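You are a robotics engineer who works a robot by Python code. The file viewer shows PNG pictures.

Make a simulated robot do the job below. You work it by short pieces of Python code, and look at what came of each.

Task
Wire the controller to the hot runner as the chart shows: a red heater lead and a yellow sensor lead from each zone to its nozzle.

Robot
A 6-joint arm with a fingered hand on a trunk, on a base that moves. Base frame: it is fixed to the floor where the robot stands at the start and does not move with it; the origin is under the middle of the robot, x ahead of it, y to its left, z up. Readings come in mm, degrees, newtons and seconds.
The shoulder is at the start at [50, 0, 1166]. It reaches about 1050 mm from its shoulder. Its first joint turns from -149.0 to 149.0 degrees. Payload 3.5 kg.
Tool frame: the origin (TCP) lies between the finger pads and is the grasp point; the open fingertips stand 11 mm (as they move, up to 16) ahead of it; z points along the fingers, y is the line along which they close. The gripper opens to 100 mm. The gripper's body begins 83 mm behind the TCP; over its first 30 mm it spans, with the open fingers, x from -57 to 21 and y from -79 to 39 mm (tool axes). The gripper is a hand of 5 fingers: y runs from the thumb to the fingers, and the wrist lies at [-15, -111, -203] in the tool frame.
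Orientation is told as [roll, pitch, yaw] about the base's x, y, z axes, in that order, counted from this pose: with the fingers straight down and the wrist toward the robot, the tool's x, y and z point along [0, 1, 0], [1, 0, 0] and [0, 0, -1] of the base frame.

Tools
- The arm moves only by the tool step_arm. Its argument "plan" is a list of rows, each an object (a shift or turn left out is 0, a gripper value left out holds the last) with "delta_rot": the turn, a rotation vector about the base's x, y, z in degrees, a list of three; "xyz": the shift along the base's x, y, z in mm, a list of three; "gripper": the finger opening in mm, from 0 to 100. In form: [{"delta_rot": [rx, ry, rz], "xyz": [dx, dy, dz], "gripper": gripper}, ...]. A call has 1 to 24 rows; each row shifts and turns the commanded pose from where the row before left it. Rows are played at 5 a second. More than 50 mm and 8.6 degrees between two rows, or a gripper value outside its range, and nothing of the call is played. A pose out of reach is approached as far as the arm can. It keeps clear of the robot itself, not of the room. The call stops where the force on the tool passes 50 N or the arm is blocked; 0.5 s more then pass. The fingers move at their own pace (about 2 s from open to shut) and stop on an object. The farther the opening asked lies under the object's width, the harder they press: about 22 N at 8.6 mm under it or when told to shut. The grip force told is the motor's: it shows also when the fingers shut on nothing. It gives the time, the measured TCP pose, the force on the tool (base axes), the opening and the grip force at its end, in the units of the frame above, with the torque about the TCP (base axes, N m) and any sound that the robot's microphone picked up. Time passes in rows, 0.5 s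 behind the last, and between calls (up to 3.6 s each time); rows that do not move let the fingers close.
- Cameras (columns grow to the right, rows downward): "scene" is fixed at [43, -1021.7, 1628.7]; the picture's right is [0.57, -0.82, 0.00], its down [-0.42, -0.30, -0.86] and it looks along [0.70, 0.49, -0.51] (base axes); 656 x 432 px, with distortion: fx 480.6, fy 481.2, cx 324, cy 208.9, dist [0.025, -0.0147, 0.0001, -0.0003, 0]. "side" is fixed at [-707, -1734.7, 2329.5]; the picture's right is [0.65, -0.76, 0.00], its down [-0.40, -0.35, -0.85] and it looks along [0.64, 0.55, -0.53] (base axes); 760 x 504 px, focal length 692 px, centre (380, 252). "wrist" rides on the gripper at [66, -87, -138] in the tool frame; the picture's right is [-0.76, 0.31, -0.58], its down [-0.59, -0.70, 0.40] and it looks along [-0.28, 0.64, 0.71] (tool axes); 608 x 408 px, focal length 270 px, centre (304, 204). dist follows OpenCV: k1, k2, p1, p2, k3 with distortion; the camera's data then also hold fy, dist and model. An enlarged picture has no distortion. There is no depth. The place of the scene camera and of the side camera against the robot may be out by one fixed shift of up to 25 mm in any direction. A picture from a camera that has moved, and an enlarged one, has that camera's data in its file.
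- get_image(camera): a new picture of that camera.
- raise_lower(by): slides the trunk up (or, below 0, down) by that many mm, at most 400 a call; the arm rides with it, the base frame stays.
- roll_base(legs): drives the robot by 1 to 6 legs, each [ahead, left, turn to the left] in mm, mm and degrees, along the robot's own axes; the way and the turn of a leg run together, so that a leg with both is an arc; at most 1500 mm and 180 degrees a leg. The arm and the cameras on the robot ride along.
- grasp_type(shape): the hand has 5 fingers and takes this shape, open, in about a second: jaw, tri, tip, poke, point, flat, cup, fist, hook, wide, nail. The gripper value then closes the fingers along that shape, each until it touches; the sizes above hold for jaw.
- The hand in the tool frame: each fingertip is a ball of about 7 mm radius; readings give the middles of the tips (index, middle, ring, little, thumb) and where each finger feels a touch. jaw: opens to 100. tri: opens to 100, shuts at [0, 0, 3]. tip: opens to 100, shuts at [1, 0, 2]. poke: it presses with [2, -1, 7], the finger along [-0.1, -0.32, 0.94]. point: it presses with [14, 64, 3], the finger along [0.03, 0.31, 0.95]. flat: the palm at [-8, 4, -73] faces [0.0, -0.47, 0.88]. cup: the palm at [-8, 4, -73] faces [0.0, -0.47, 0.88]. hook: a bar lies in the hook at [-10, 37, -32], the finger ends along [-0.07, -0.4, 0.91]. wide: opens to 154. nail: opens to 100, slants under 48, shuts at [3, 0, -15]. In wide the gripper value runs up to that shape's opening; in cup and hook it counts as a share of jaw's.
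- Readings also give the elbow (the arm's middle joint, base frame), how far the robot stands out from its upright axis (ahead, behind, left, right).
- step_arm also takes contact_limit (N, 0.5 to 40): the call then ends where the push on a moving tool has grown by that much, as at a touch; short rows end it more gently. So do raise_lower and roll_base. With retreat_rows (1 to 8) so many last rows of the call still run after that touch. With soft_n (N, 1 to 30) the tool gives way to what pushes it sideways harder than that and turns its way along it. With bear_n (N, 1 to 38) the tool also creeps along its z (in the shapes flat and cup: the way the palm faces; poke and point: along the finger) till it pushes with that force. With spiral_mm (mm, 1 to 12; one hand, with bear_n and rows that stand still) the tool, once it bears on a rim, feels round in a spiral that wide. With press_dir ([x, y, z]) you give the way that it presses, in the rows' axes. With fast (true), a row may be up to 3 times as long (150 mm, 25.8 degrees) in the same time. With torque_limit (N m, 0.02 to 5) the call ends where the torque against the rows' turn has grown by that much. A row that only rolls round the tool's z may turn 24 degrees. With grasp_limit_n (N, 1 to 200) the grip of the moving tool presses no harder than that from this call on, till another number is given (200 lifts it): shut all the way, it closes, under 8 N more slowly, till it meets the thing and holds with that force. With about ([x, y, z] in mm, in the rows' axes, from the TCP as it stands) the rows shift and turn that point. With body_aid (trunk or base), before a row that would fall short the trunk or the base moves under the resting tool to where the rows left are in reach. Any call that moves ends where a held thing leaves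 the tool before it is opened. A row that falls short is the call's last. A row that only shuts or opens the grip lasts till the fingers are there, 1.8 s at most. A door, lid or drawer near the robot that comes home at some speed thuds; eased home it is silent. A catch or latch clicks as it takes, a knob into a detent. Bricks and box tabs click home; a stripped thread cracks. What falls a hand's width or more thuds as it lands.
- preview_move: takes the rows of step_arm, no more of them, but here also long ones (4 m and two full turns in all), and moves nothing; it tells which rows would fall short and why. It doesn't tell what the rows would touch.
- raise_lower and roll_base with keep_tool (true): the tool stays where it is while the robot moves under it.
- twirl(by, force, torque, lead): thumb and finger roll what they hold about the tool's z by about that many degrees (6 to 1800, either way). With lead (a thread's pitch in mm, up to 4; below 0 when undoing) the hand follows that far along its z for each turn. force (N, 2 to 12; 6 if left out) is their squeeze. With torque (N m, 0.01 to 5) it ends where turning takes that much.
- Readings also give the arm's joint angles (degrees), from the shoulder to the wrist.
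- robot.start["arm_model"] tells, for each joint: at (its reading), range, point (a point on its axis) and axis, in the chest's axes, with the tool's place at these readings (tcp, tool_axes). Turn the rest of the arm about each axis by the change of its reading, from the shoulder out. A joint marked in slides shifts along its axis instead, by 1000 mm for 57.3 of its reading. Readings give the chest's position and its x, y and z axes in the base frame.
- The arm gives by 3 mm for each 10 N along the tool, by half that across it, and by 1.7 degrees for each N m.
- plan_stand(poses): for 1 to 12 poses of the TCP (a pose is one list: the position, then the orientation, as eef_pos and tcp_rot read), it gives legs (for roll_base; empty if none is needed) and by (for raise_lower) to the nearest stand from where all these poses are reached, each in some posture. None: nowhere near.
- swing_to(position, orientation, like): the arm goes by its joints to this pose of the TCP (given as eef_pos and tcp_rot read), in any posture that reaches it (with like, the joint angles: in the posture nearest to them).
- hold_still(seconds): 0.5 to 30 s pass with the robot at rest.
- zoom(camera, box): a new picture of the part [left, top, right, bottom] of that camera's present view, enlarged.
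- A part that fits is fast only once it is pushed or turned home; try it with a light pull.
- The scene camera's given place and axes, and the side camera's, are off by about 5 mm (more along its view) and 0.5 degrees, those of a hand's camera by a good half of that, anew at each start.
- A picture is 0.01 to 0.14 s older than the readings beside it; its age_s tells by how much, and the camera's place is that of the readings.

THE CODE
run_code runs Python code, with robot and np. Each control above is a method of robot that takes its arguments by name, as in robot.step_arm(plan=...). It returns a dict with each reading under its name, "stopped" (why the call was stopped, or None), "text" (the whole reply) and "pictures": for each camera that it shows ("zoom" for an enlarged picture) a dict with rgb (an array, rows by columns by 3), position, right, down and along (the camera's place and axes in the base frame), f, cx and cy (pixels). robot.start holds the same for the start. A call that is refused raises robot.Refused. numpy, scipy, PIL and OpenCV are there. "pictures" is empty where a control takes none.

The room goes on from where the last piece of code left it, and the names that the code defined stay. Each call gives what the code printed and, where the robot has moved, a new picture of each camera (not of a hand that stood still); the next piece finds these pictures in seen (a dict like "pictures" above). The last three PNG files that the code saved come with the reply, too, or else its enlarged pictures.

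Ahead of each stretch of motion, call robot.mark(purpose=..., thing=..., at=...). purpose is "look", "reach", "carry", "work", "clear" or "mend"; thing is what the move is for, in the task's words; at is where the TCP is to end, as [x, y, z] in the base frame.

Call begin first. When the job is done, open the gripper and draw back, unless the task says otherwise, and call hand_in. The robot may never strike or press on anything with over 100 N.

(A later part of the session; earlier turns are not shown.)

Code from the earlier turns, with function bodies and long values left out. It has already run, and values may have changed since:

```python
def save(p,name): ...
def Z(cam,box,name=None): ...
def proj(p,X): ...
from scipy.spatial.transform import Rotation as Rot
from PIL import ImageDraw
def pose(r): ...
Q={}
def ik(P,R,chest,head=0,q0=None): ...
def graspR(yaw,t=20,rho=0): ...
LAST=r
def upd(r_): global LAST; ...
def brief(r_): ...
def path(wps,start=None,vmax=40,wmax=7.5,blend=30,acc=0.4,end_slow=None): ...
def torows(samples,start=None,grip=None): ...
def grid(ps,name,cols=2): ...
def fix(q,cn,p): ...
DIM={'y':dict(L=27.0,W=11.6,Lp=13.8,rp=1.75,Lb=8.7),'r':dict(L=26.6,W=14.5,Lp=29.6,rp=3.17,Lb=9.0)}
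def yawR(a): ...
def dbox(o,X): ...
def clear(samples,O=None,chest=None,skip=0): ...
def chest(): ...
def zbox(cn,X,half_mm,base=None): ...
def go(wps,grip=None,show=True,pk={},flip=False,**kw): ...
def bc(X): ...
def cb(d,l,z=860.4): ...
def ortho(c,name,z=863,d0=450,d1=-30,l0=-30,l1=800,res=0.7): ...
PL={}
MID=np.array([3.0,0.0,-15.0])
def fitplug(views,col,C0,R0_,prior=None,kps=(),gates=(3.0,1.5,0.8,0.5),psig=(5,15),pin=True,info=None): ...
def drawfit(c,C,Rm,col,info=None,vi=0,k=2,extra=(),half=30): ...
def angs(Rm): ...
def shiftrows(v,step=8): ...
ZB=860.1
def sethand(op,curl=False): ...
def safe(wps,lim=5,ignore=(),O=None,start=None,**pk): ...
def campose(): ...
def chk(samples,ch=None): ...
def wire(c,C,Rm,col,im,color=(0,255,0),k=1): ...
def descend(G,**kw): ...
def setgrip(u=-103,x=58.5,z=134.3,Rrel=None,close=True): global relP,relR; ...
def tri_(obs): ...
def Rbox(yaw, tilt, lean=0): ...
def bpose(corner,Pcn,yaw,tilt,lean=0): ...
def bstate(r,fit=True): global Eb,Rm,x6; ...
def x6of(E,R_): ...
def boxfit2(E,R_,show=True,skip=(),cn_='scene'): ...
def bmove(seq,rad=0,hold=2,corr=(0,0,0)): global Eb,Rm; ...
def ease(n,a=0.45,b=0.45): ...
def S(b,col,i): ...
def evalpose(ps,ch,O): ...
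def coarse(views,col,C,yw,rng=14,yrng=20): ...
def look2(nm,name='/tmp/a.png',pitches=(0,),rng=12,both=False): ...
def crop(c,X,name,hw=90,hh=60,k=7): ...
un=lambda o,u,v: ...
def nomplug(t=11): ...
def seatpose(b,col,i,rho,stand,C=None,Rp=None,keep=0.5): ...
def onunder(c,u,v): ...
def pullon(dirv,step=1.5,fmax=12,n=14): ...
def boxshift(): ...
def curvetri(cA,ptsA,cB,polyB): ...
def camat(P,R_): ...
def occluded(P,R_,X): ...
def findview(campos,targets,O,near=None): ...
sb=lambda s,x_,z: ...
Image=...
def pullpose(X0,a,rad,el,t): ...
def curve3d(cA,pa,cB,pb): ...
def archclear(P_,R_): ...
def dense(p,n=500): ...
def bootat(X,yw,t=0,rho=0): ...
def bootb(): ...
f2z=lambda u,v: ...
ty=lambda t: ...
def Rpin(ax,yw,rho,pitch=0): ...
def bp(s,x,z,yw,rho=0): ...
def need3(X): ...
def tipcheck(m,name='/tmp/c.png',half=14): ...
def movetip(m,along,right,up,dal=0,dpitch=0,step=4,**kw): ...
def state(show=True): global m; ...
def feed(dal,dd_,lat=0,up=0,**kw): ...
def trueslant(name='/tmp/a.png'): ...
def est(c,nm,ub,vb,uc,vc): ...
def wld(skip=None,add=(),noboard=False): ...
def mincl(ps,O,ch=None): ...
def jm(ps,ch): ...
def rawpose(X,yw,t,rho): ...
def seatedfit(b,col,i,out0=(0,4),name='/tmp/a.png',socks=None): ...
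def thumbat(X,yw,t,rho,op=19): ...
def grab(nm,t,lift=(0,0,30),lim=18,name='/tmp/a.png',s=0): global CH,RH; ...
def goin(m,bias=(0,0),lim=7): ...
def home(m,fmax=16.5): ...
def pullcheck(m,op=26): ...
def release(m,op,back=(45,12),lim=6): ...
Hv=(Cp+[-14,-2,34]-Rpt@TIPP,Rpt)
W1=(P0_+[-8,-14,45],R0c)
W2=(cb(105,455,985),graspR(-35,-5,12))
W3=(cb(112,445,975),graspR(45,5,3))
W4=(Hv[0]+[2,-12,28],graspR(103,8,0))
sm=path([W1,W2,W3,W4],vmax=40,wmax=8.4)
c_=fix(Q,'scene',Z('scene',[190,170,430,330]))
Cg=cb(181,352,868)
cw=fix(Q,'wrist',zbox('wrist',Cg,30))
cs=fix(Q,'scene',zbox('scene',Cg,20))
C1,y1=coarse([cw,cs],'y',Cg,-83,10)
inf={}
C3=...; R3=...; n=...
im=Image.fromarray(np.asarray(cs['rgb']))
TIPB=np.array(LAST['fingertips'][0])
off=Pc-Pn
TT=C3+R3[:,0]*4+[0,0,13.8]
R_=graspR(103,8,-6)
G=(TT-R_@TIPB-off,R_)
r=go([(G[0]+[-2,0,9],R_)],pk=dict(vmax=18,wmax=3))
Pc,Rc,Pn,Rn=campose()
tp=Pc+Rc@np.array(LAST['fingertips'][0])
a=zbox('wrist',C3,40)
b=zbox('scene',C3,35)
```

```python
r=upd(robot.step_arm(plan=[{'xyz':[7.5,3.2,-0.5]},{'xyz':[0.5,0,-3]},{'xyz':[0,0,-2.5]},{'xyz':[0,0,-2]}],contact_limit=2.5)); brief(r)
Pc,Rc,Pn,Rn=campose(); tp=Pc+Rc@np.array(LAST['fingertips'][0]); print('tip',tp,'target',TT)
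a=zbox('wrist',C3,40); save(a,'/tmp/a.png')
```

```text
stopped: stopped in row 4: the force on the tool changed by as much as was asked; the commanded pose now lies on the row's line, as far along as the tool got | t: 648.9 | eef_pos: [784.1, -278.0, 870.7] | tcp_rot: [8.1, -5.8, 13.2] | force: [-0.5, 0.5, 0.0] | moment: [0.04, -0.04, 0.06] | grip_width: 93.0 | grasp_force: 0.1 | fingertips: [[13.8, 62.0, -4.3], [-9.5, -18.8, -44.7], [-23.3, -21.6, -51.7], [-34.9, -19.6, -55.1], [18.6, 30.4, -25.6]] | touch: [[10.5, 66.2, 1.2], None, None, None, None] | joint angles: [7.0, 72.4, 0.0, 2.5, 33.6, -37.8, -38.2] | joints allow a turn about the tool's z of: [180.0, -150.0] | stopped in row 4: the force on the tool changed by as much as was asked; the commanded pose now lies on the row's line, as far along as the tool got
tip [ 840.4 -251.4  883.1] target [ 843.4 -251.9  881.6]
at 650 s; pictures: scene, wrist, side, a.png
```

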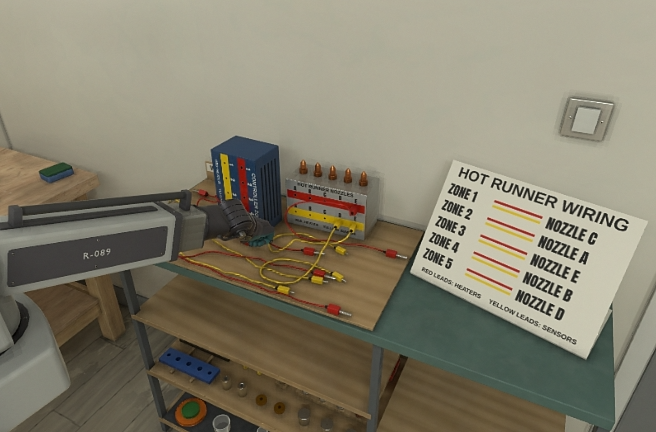

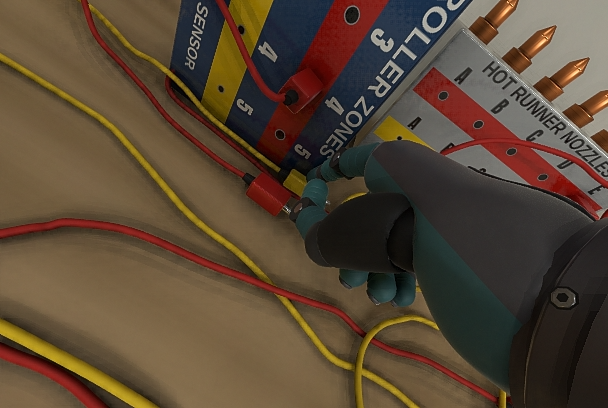

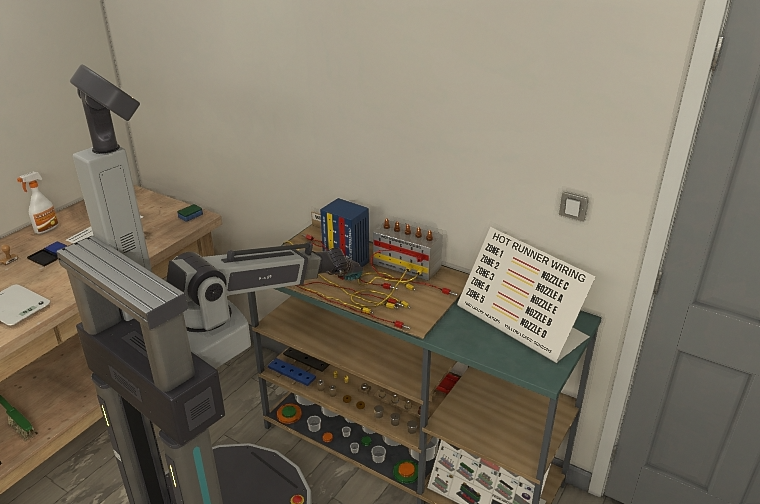

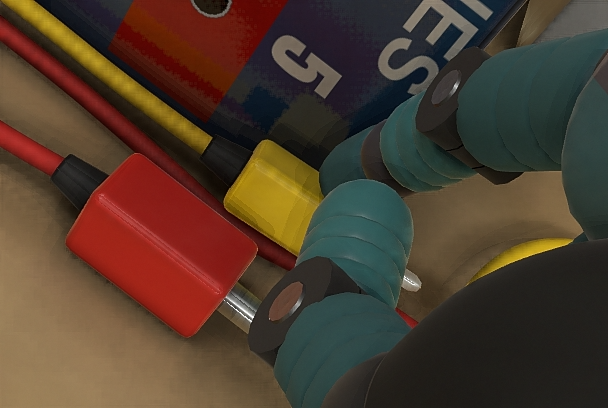

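```python
v=cb(183,381)-cb(181.7,361)
robot.mark(purpose='mend',thing='yellow sensor lead for nozzle B',at=[float(x) for x in pose(LAST)[0]+v])
r=upd(robot.step_arm(plan=[{'xyz':[1.0,0,-0.8]}]+shiftrows(v,5),bear_n=2.5,press_dir=[0,0,-1])); brief(r)
Pc,Rc,Pn,Rn=campose(); tp=Pc+Rc@np.array(LAST['fingertips'][0]); print('tip',tp,bc(tp))
a=zbox('wrist',tp,40); save(a,'/tmp/a.png')
```

```text
stopped: None | t: 651.5 | eef_pos: [790.7, -297.8, 867.2] | tcp_rot: [8.1, -5.8, 12.9] | force: [-0.4, -0.6, 0.1] | moment: [-0.03, -0.01, -0.01] | grip_width: 0.0 | grasp_force: 0.1 | fingertips: [[13.9, 63.9, -4.0], [-9.5, -18.8, -44.7], [-23.3, -21.6, -51.7], [-34.9, -19.6, -55.1], [18.6, 30.4, -25.6]] | joint angles: [9.1, 72.5, 0.0, 3.0, 34.8, -39.0, -40.5] | joints allow a turn about the tool's z of: [190.0, -150.0]
tip [ 849.3 -269.6  880.5] [185.1 379.6]
at 652 s; pictures: scene, wrist, side, a.png
```

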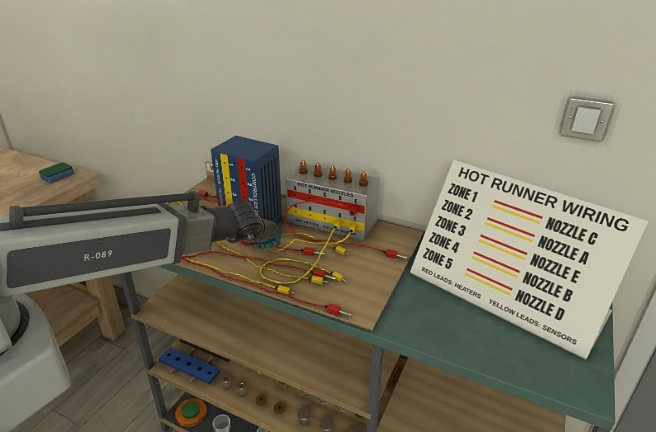

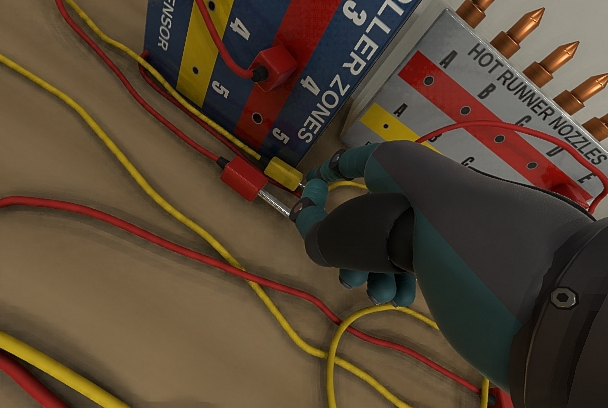

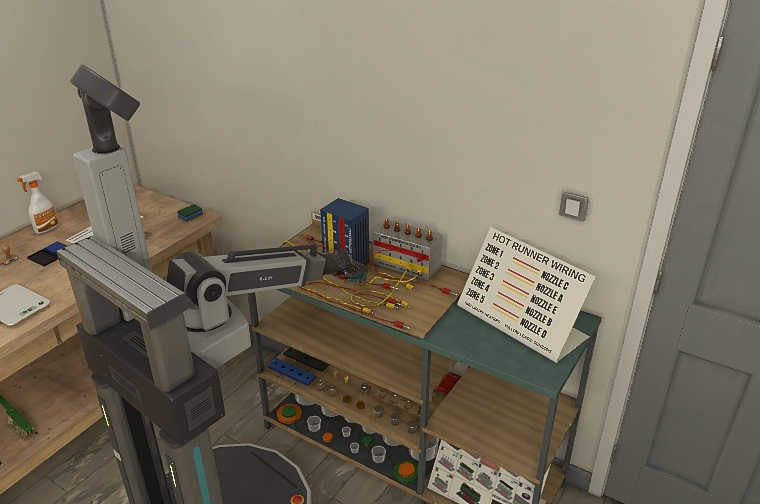

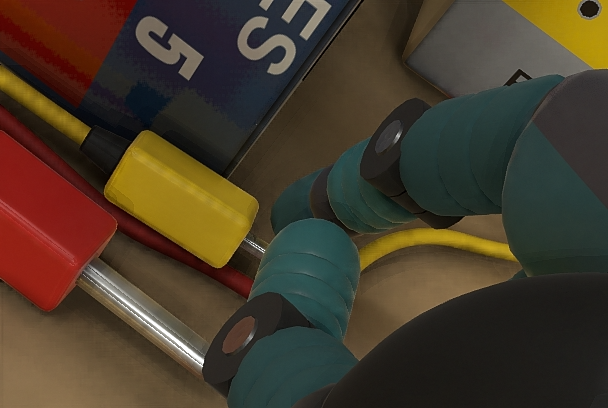

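```python
cw=fix(Q,'wrist',zbox('wrist',C3,30))
inf={}; C5,R5,n=fitplug([cw],'y',C3+[0,-2,0],R3,psig=(3,8),info=inf,gates=(3,2,1.5,0.8,0.5)); print(C5,bc(C5),angs(R5),n,inf['cost'])
grid([drawfit(cw,C5,R5,'y',inf,k=1,half=38)],'/tmp/a.png',cols=1)
TIPB=np.array(LAST['fingertips'][0])
pts={'tip':(TIPB,7),'dip':((13,62,-24),8),'pip':((12,57,-47),9.5),'mcp':((8,40,-85),12),'ttip':((18.6,30.4,-25.6),7),'tip2':((20,3,-35),10),'thenar':((10,-25,-70),17),'cam':((66,-87,-138),22),'lit':((-46,22,-25),9)}
O=wld('Ry4')
TB=C5-R5[:,0]*22.5+np.array([-4.5,0,0]); TB[2]=876.5; print(TB,bc(TB))
for t in (8,12):
  for rho in (-6,-11):
    R_=graspR(103,t,rho); P_=TB-R_@TIPB
    out={}
    for k,(p,rr) in pts.items():
        X=(P_+R_@np.array(p,float))[None]; d=min((float(dbox(o,X)[0])-rr,n_) for n_,o in O.items()); out[k]=(round(d[0],1),d[1])
    print(t,rho,ik(P_,R_,chest()[0],0).round(1),{k:v for k,v in out.items() if v[0]<14})
```

```text
[ 839.  -248.5  868.7] [178.1 357.3] [  0.1 -76.3 -21.2] [(502, 10)] 26.522324050099606
[ 829.2 -226.7  876.5] [171.7 334.2]
8 -6 [  4.   71.2   0.    1.7  32.2 -34.9 -35.5] {'tip': (2.4, 'Rr3'), 'dip': (10.1, 'c'), 'pip': (10.0, 'cr3')}
8 -11 [  4.6  68.7   0.    1.3  41.5 -29.8 -45. ] {'tip': (2.4, 'Rr3'), 'dip': (11.8, 'c'), 'pip': (10.9, 'cr3'), 'ttip': (12.0, 'Rr3'), 'lit': (11.6, 'board')}
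12 -6 [  5.5  70.9   0.    2.   37.8 -37.4 -38.8] {'tip': (2.4, 'Rr3'), 'dip': (9.9, 'c'), 'pip': (12.9, 'cr3'), 'ttip': (13.9, 'Rr3'), 'lit': (11.1, 'board')}
12 -11 [  6.1  68.5   0.    1.6  47.1 -32.9 -48.5] {'tip': (2.4, 'Rr3'), 'dip': (11.5, 'c'), 'pip': (13.8, 'cr3'), 'ttip': (11.8, 'Rr3'), 'lit': (7.3, 'board')}
at 656 s; pictures: a.png
```

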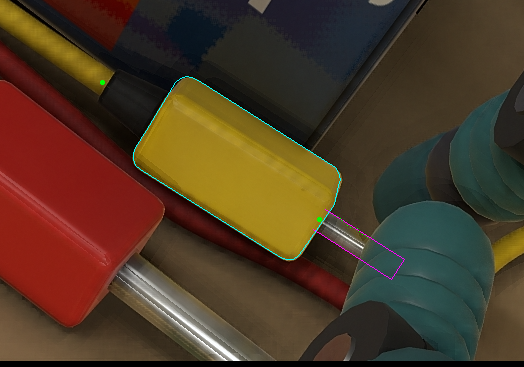

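```python
Pc,Rc,Pn,Rn=campose(); off=Pc-Pn
R_=graspR(103,10,-6); TB=np.array([833.3,-225.5,876.0]); Pn0=pose(LAST)[0]
G=(TB-R_@TIPB-off,R_)
robot.mark(purpose='mend',thing='yellow sensor lead for nozzle B',at=[float(x) for x in G[0]])
r=go([(Pn0+[-4,5,9],pose(LAST)[1]),(G[0]+[0,-2,12],R_),(G[0]+[0,0,5],R_)],pk=dict(vmax=14,wmax=3,blend=4))
Pc,Rc,Pn,Rn=campose(); tp=Pc+Rc@np.array(LAST['fingertips'][0]); print('tip',tp,bc(tp))
a=zbox('wrist',tp,40); save(a,'/tmp/a.png')
```

```text
stopped: None | t: 657.0 | eef_pos: [775.3, -252.5, 867.2] | tcp_rot: [9.9, -5.9, 12.8] | force: [-0.7, -0.9, 1.2] | moment: [0.02, 0.02, -0.01] | grip_width: 0.0 | grasp_force: 0.1 | fingertips: [[14.1, 62.3, -3.4], [-9.5, -18.8, -44.7], [-23.3, -21.6, -51.7], [-34.9, -19.6, -55.1], [18.6, 30.4, -25.6]] | joint angles: [4.6, 71.7, 0.0, 2.0, 34.0, -36.5, -35.9] | joints allow a turn about the tool's z of: [180.0, -150.0]
tip [ 831.4 -223.9  881.5] [174.2 331.8]
at 657 s; pictures: scene, wrist, side, a.png
```

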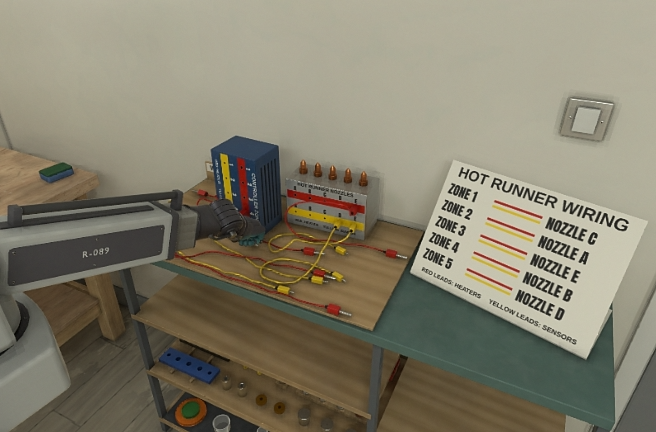

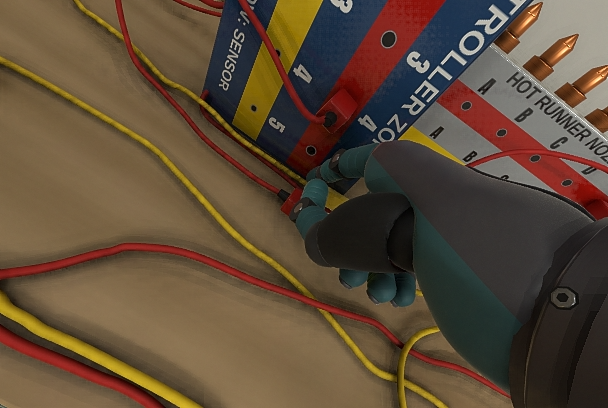

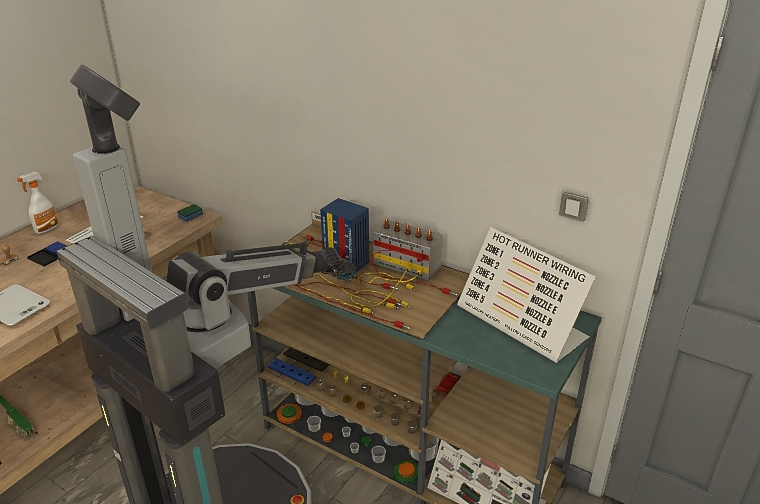

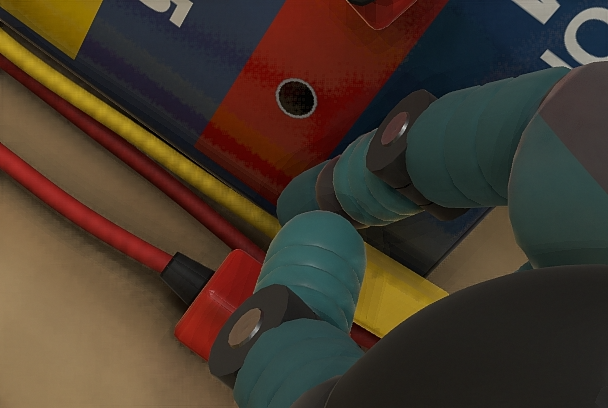

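```python
r=upd(robot.step_arm(plan=[{'xyz':[0.8,-0.5,-3.5]},{'xyz':[0,0,-2.8]}])); print(r['force'],r.get('touch'),r['fingertips'][0])
Pc,Rc,Pn,Rn=campose(); tp=Pc+Rc@np.array(LAST['fingertips'][0]); print('tip',tp,bc(tp))
v=np.array([6.5,-27,0]); r=upd(robot.step_arm(plan=shiftrows(v,6),contact_limit=5)); print(r['force'],r.get('touch'),r['stopped'])
Pc,Rc,Pn,Rn=campose(); tp=Pc+Rc@np.array(LAST['fingertips'][0]); print('tip',tp,bc(tp))
a=zbox('wrist',tp,45); b=zbox('scene',tp,35); grid([a,b],'/tmp/a.png')
```

```text
[-0.4, -0.3, 0.7] [[12.3, 64.1, 1.3], None, None, None, None] [13.5, 63.1, -3.9]
tip [ 832.9 -226.   874.5] [175.5 334.1]
[-1.9, 0.8, 1.7] [[9.8, 68.8, 0.6], None, None, None, None] None
tip [ 838.5 -254.4  873.7] [176.7 363. ]
at 661 s; pictures: scene, wrist, side, a.png
```

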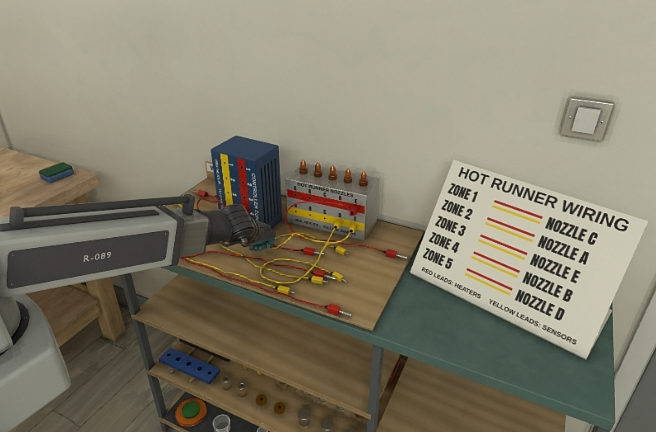

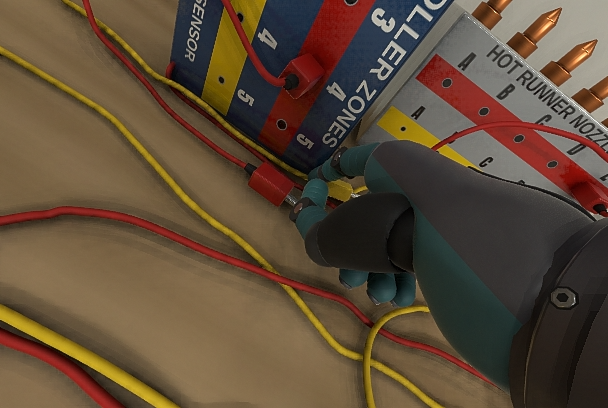

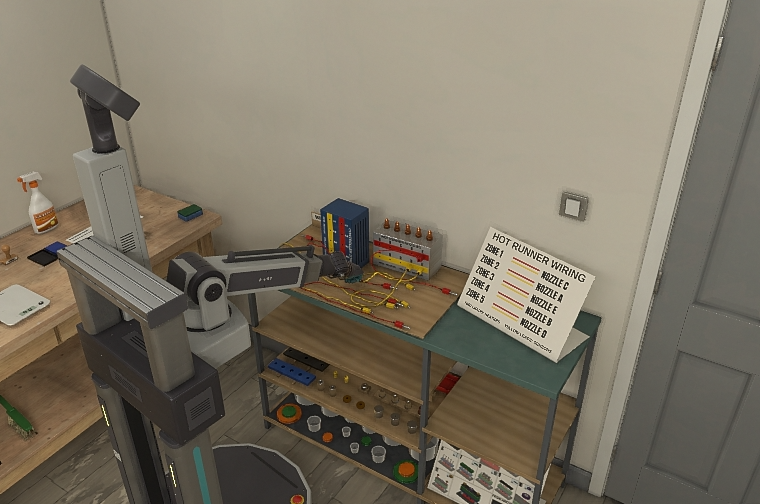

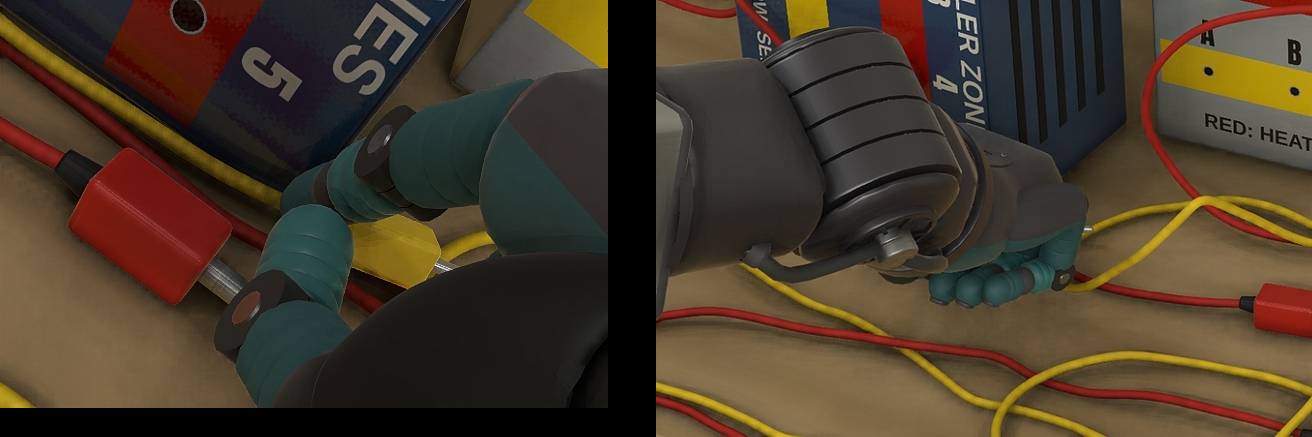

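```python
r=upd(robot.step_arm(plan=[{'xyz':[2,-5.5,0]},{'xyz':[2.8,-5.5,0]},{'xyz':[3.2,-5,0]}],contact_limit=5)); print(r['force'],r.get('touch'),r['stopped'])
Pc,Rc,Pn,Rn=campose(); tp=Pc+Rc@np.array(LAST['fingertips'][0]); print('tip',tp,bc(tp))
a=zbox('wrist',tp,45); b=zbox('scene',tp,35); grid([a,b],'/tmp/a.png')
```

```text
[0.1, 0.7, -0.6] [[10.9, 70.0, -0.9], None, None, None, None] None
tip [ 847.3 -269.3  873.4] [183.2 379. ]
at 667 s; pictures: scene, wrist, side, a.png
```

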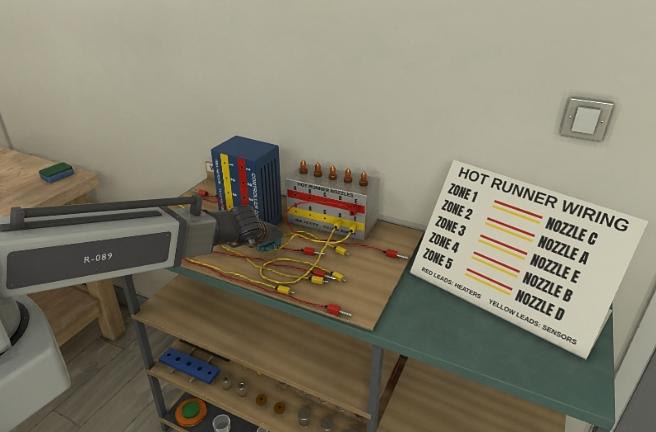

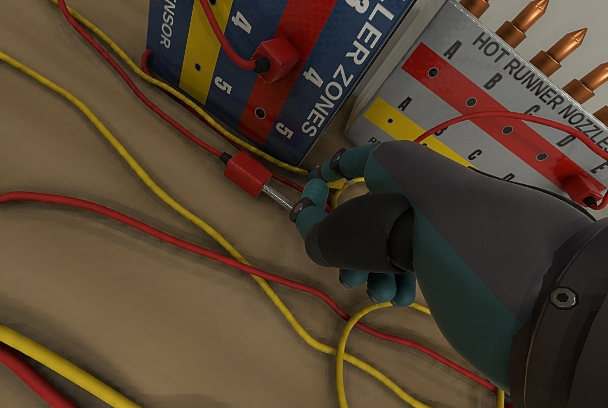

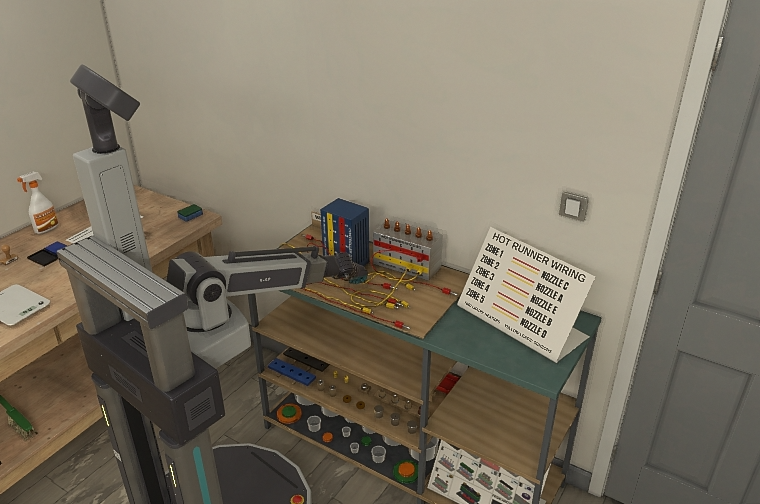

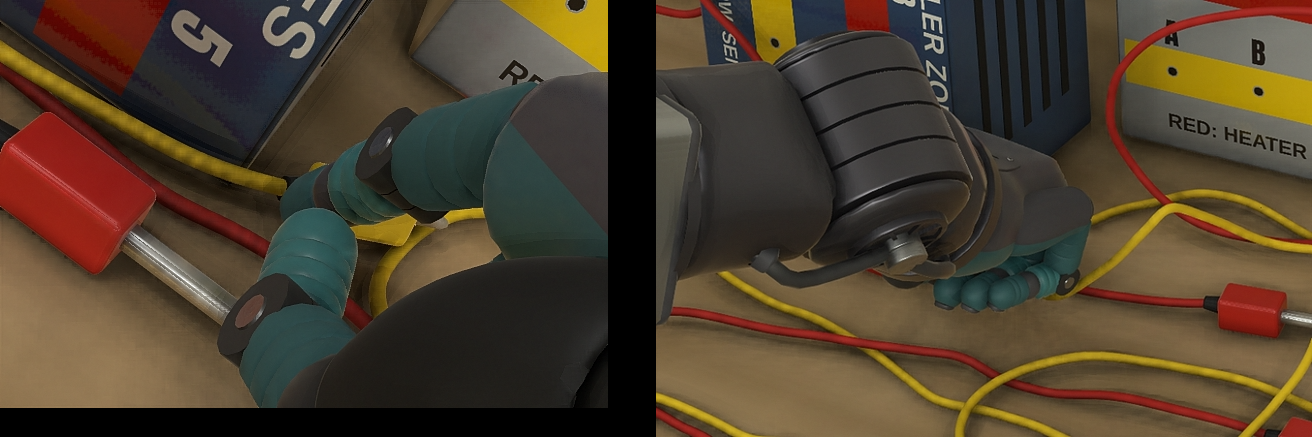

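```python
Hn=(cb(176,405,912),graspR(110,8,0))
robot.mark(purpose='reach',thing='yellow sensor lead for zone 4',at=[float(x) for x in Hn[0]])
P0_,R0c=pose(LAST)
r=go([(P0_+[-3,1,16],R0c),(P0_+[10,-2,42],graspR(105,9,-3)),Hn],pk=dict(vmax=22,wmax=4,blend=10))
r=upd(robot.grasp_type(shape='nail')); print(r['grip_width'],r['force'])
Cg=cb(195,394,867)
cw=fix(Q,'wrist',zbox('wrist',Cg,30)); cs=fix(Q,'scene',zbox('scene',Cg,30)); grid([cw,cs],'/tmp/b.png')
PL['Ry4']=(Cg,-55); C2,y2,Rp=look2('Ry4')
```

```text
stopped: None | t: 668.7 | eef_pos: [845.0, -295.8, 910.7] | tcp_rot: [7.9, 0.3, 20.2] | force: [-0.4, -0.4, -0.6] | moment: [0.02, -0.03, -0.03] | grip_width: 93.2 | grasp_force: 0.1 | fingertips: [[14.4, 61.4, -4.4], [-9.5, -18.8, -44.7], [-23.3, -21.6, -51.7], [-34.9, -19.6, -55.1], [18.6, 30.4, -25.6]] | joint angles: [8.3, 80.1, 0.0, 6.8, 28.6, -52.9, -37.7] | joints allow a turn about the tool's z of: [160.0, -110.0]
99.8 [0.7, 0.2, 0.1]
Ry4 was [ 861.3 -282.3] -55 now [ 868.7 -280.3  866.6] pitch,yaw,roll [  0.1 -48.8  -0.1] [(222, 15)] 31.7
at 670 s; pictures: scene, wrist, side, b.png, a.png
```

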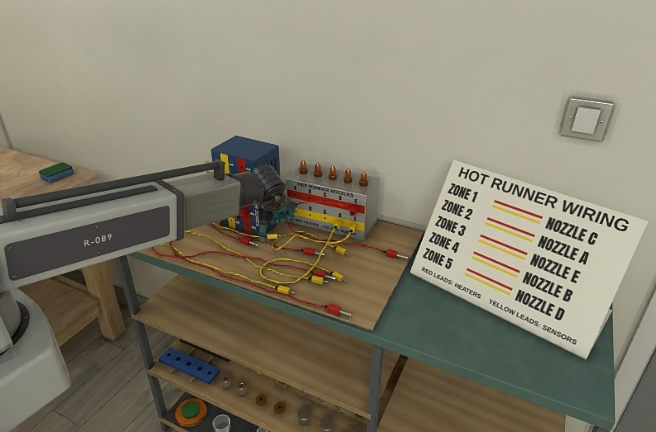

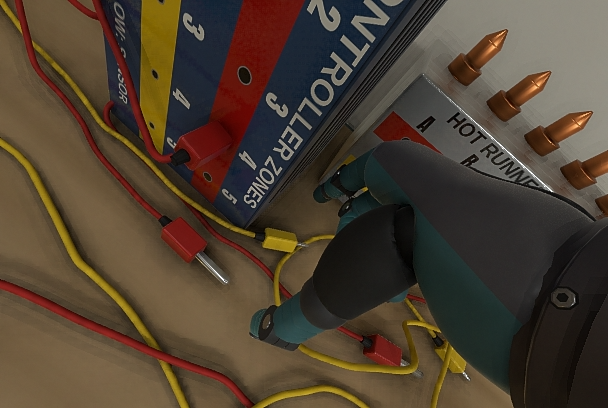

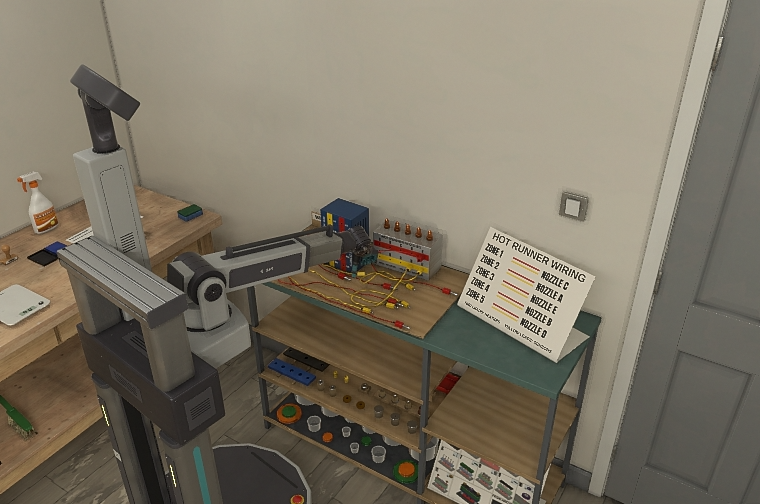

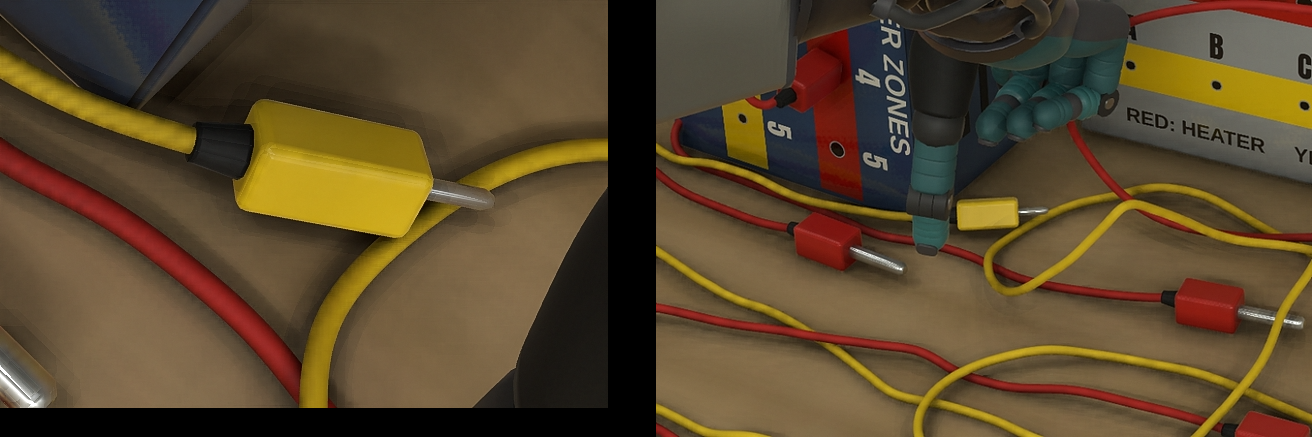

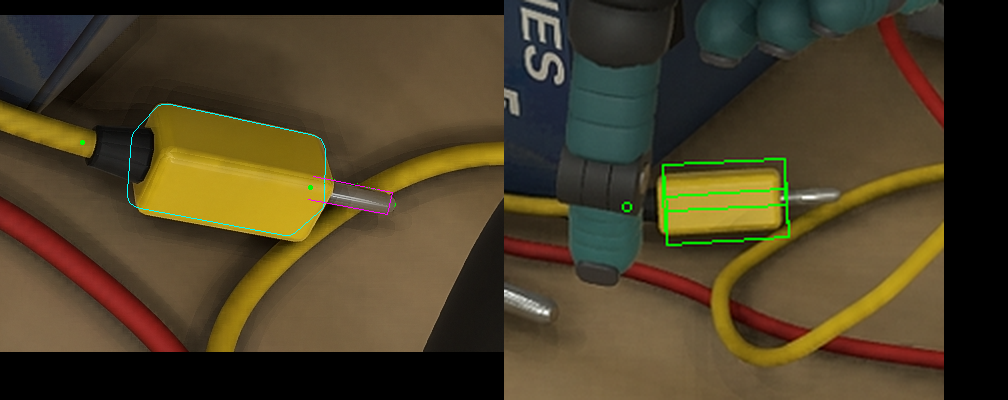

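```python
def fit3(nm,C,yw,rolls=(-35,0,35),half=30,name='/tmp/a.png',both=True):
    col=nm[1]; cw=fix(Q,'wrist',zbox('wrist',C,half)); cs=fix(Q,'scene',zbox('scene',C,20)); res=[]
    for r0 in rolls:
        inf={}; C0=np.array(C,float); C0[2]=ZB+DIM[col]['W']/2*(np.cos(np.radians(r0))+abs(np.sin(np.radians(r0))))*0.95
        C3,R3,n=fitplug([cw,cs] if both else [cw],col,C0,yawR(yw)@Rot.from_euler('x',r0,degrees=True).as_matrix(),psig=(4,10),info=inf,gates=(3,2,1.5,0.8,0.5)); print(r0,C3.round(1),angs(R3).round(1),n,round(inf['cost'],1))
        res.append((inf['cost']-0.3*sum(k[0] for k in n),C3,R3,inf))
    _,C3,R3,inf=min(res,key=lambda t:t[0]); im=Image.fromarray(np.asarray(cs['rgb'])); wire(cs,C3,R3,col,im); u,v=proj(cs,C3)
    grid([drawfit(cw,C3,R3,col,inf,k=1,half=38),np.array(im.crop((int(u)-110,int(v)-100,int(u)+110,int(v)+100)).resize((440,400),Image.LANCZOS))],name); return C3,R3
C3,R3=fit3('Ry4',C2+[-2,1,0],-49); print(C3,bc(C3),R3.round(2))
```

```text
-35 [ 868.7 -281.   866.8] [ -0.8 -47.9 -22.9] [(431, 17), (79, 24)] 53.6
0 [ 868.7 -281.   866.9] [ -0.9 -47.8 -22.6] [(431, 16), (73, 24)] 52.0
35 [ 868.7 -281.   866.8] [ -0.8 -47.9  67. ] [(431, 19), (81, 24)] 59.3
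[ 868.7 -281.   866.8] [202.6 393.8] [[ 0.7  0.7  0.3]
 [-0.7  0.6  0.2]
 [-0.  -0.4  0.9]]
at 670 s; pictures: a.png
```

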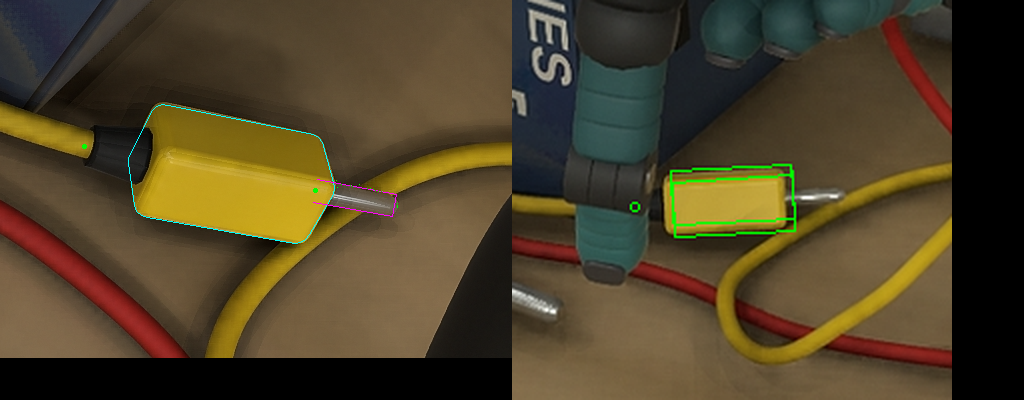

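```python
def footprint(G,op,name='/tmp/a.png',half=50):
    X=G[0]+G[1]@MID; cw=fix(Q,'wrist',zbox('wrist',X,half)); im=Image.fromarray(np.asarray(cw['rgb'])); dr=ImageDraw.Draw(im)
    for v,colr in (((2.7,-(op/2+7.5),-15),(255,0,255)),((3.2,op/2+7.3,-14.4),(0,255,255))):
        T=G[0]+G[1]@np.array(v); T0=T.copy(); T0[2]=ZB+3; a=np.linspace(0,2*np.pi,30); uv=proj(cw,T0+6.0*np.c_[np.cos(a),np.sin(a),0*a]); dr.line([tuple(p) for p in uv],fill=colr); print('tip z',round(T[2]-ZB,1))
    im.save(name)
PL['Ry4']=(C3,-48); sethand(19)
for yw in (118,126):
  for t in (10,18):
    for rho in (0,5):
        G=rawpose(C3+R3[:,0]*-2+[0,0,1.2],yw,t,rho); e=evalpose([G],chest()[0],wld('Ry4',noboard=True)); cl=clear([G],wld('Ry4'))
        print(yw,t,rho,e[0],e[1],{k:(v[0],v[2]) for k,v in cl.items() if v[0]<10})
G=rawpose(C3+R3[:,0]*-2+[0,0,1.2],122,15,4); footprint(G,19)
```

```text
118 10 0 37 9.4 {'c': (6.8, 4), 'board': (0.8, 3)}
118 10 5 38 8.8 {'c': (5.9, 4), 'board': (-0.6, 3)}
118 18 0 37 8.4 {'board': (0.8, 0)}
118 18 5 38 7.9 {'c': (9.7, 4), 'board': (-0.6, 3)}
126 10 0 38 8.5 {'c': (1.8, 4), 'board': (0.8, 3)}
126 10 5 39 8.0 {'c': (0.6, 4), 'board': (-0.6, 3)}
126 18 0 37 7.4 {'c': (5.3, 4), 'board': (0.8, 0)}
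126 18 5 38 7.0 {'c': (4.1, 4), 'board': (-0.6, 3)}
tip z 9.1
tip z 6.3
at 670 s; pictures: a.png
```

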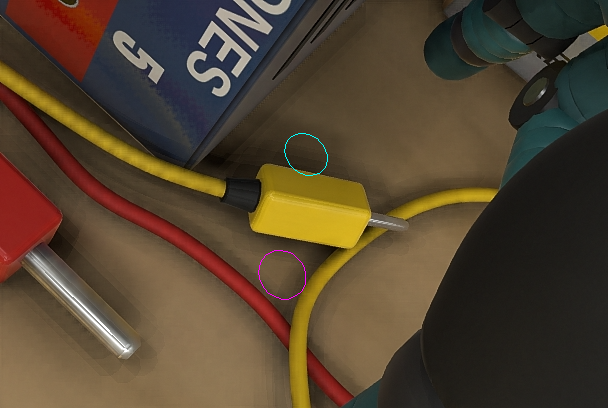

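```python
G=rawpose(C3+R3[:,0]*-2+[0,0,1.2],124,16,4)
robot.mark(purpose='reach',thing='yellow sensor lead for zone 4',at=[float(x) for x in G[0]])
Pc,Rc,Pn,Rn=campose(); off=Pc-Pn
H=(G[0]-off+[0,0,28],G[1])
sm=path([H],vmax=6,wmax=2); rows=torows(sm,grip=19); print(len(rows))
r=upd(robot.step_arm(plan=rows)); print(r['grip_width'],r['force'],r.get('touch'),r['stopped'])
r=descend(G,contact_limit=6); print(r['grip_width'])
Pc,Rc,Pn,Rn=campose(); print('err',(Pc-G[0]).round(1))
a=zbox('wrist',C3,35); b=zbox('scene',C3,30); grid([a,b],'/tmp/a.png')
```

```text
10
18.1 [1.2, -0.6, 0.2] None None
down [865.8, -276.8, 853.4] [-0.1, 0.0, 4.5] [[-1.6, 14.8, -7.3], [-9.0, -3.4, -24.8], None, None, None] None
19.3
err [0.2 1.6 1.8]
at 674 s; pictures: scene, wrist, side, a.png
```

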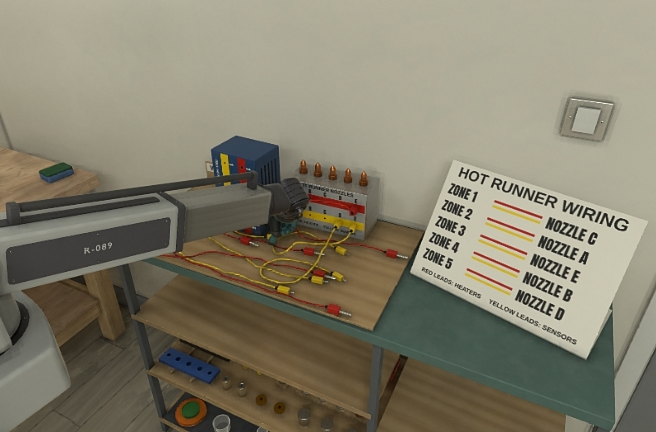

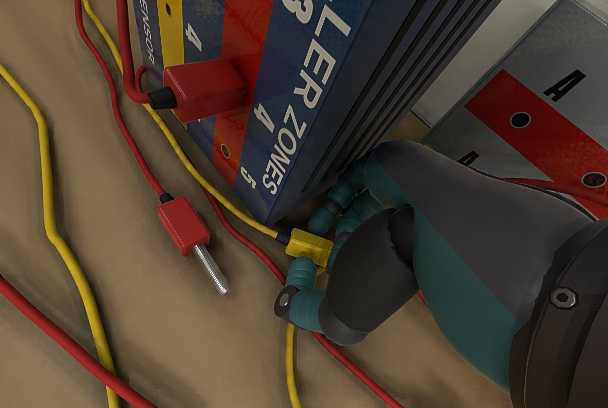

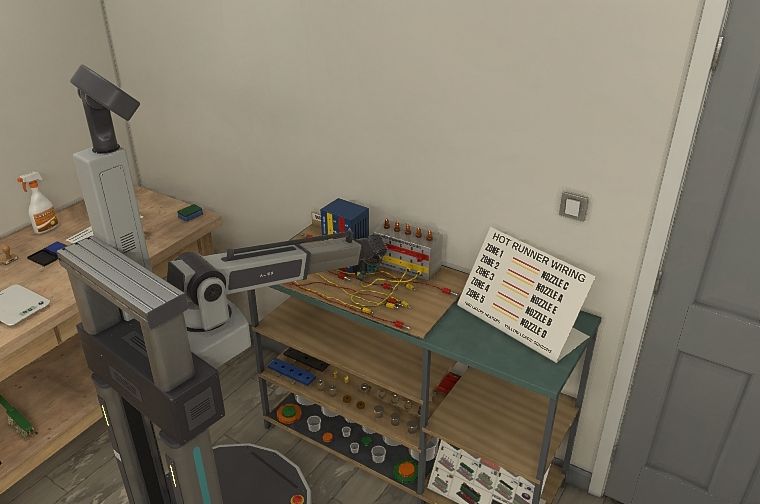

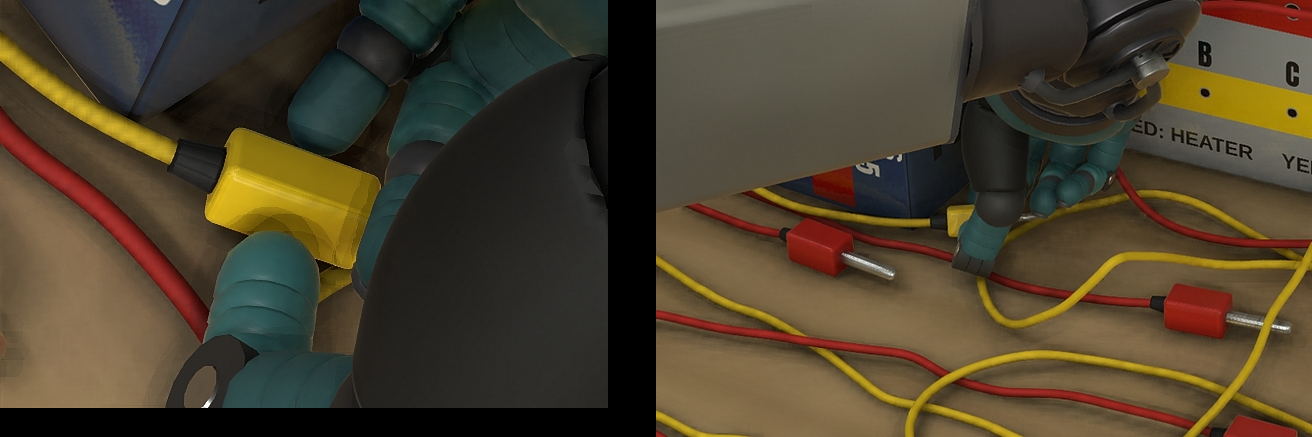

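```python
r=upd(robot.step_arm(plan=[{'gripper':0}],grasp_limit_n=12)); print(r['grip_width'],r['force'],r.get('touch'),r['fingertips'])
a=zbox('wrist',C3,35); b=zbox('scene',C3,30); grid([a,b],'/tmp/a.png')
```

```text
7.2 [-1.3, -0.7, 3.7] [[3.0, 3.9, -16.1], None, None, None, [3.2, -8.1, -13.0]] [[3.8, 9.2, -15.6], [-8.0, -13.3, -35.2], [-24.7, -17.3, -43.1], [-33.1, -15.9, -50.6], [2.8, -15.1, -15.2]]
at 676 s; pictures: scene, wrist, side, a.png
```

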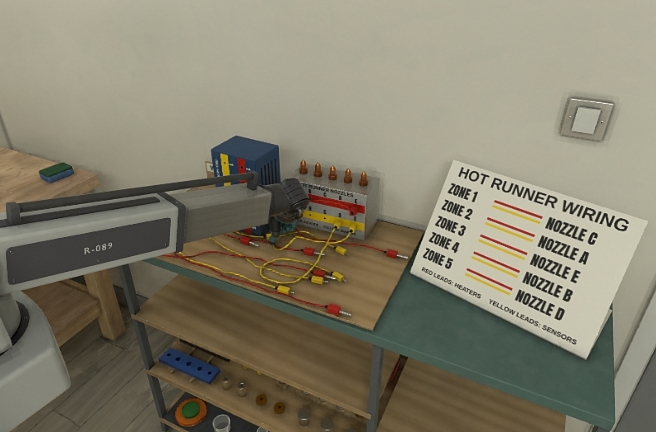

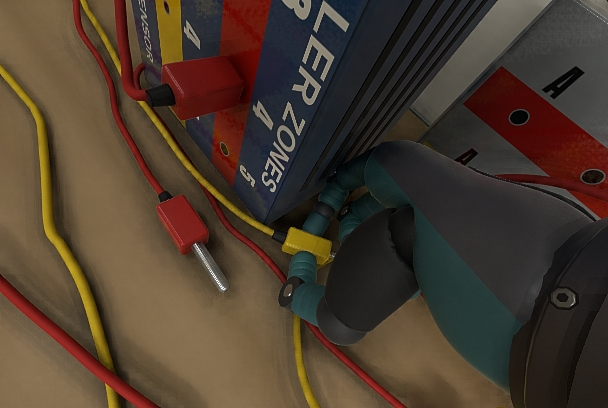

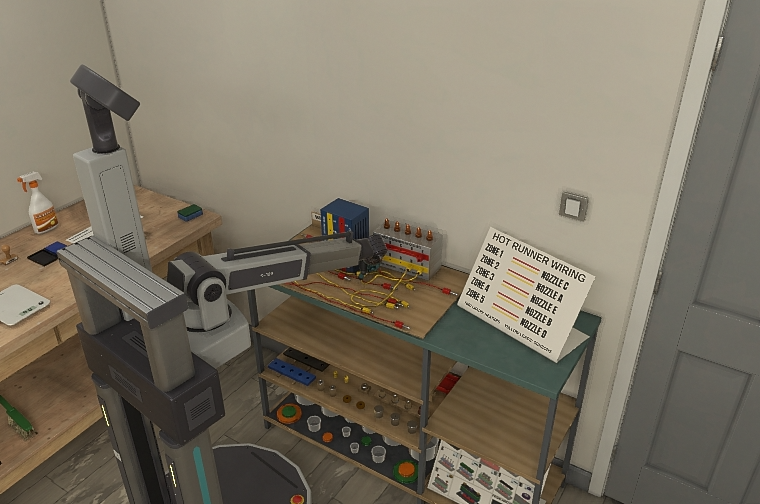

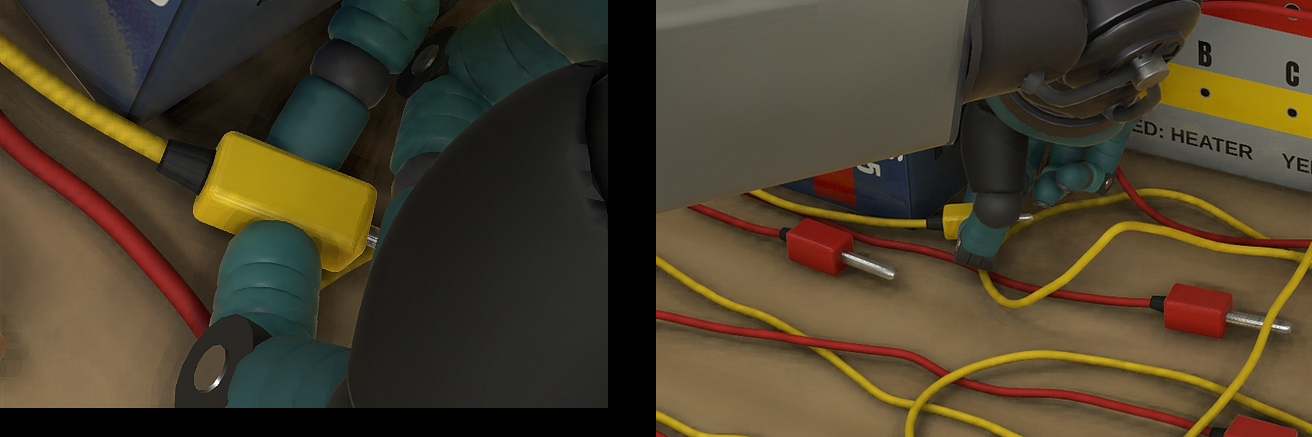

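```python
PL.pop('Ry4',None); sethand(11,True)
P0_,R0c=pose(LAST); Rk=graspR(104,14,0)
Gd=rawpose(cb(176,606,ZB+7.5),104,12,0)
robot.mark(purpose='carry',thing='yellow sensor lead for zone 4',at=[float(x) for x in Gd[0]])
W=[(P0_+[-2,0,14],R0c),(P0_+[-22,-8,48],graspR(114,15,2)),(rawpose(cb(165,440,ZB+68),104,14,0))]
safe(W,ignore=('board','c'))
r=go(W,pk=dict(vmax=16,wmax=3,blend=10))
a=zbox('scene',pose(LAST)[0],110); save(a,'/tmp/a.png')
```

```text
rows 5 [] {'c': (12.8, 0, 4)}
stopped: None | t: 678.7 | eef_pos: [837.4, -330.4, 911.8] | tcp_rot: [14.1, 0.0, 13.8] | force: [-0.2, -0.5, -0.4] | moment: [0.0, -0.03, 0.01] | grip_width: 4.6 | grasp_force: 11.7 | fingertips: [[7.6, 8.8, -15.2], [-8.5, -14.8, -49.1], [-22.3, -20.2, -54.3], [-30.8, -16.7, -63.0], [1.7, -13.3, -13.9]] | touch: [[5.6, 5.3, -14.7], None, None, None, [3.7, -7.9, -13.1]] | joint angles: [12.8, 79.4, 0.0, 6.8, 33.2, -54.2, -35.6] | joints allow a turn about the tool's z of: [150.0, -110.0]
at 679 s; pictures: scene, wrist, side, a.png
```

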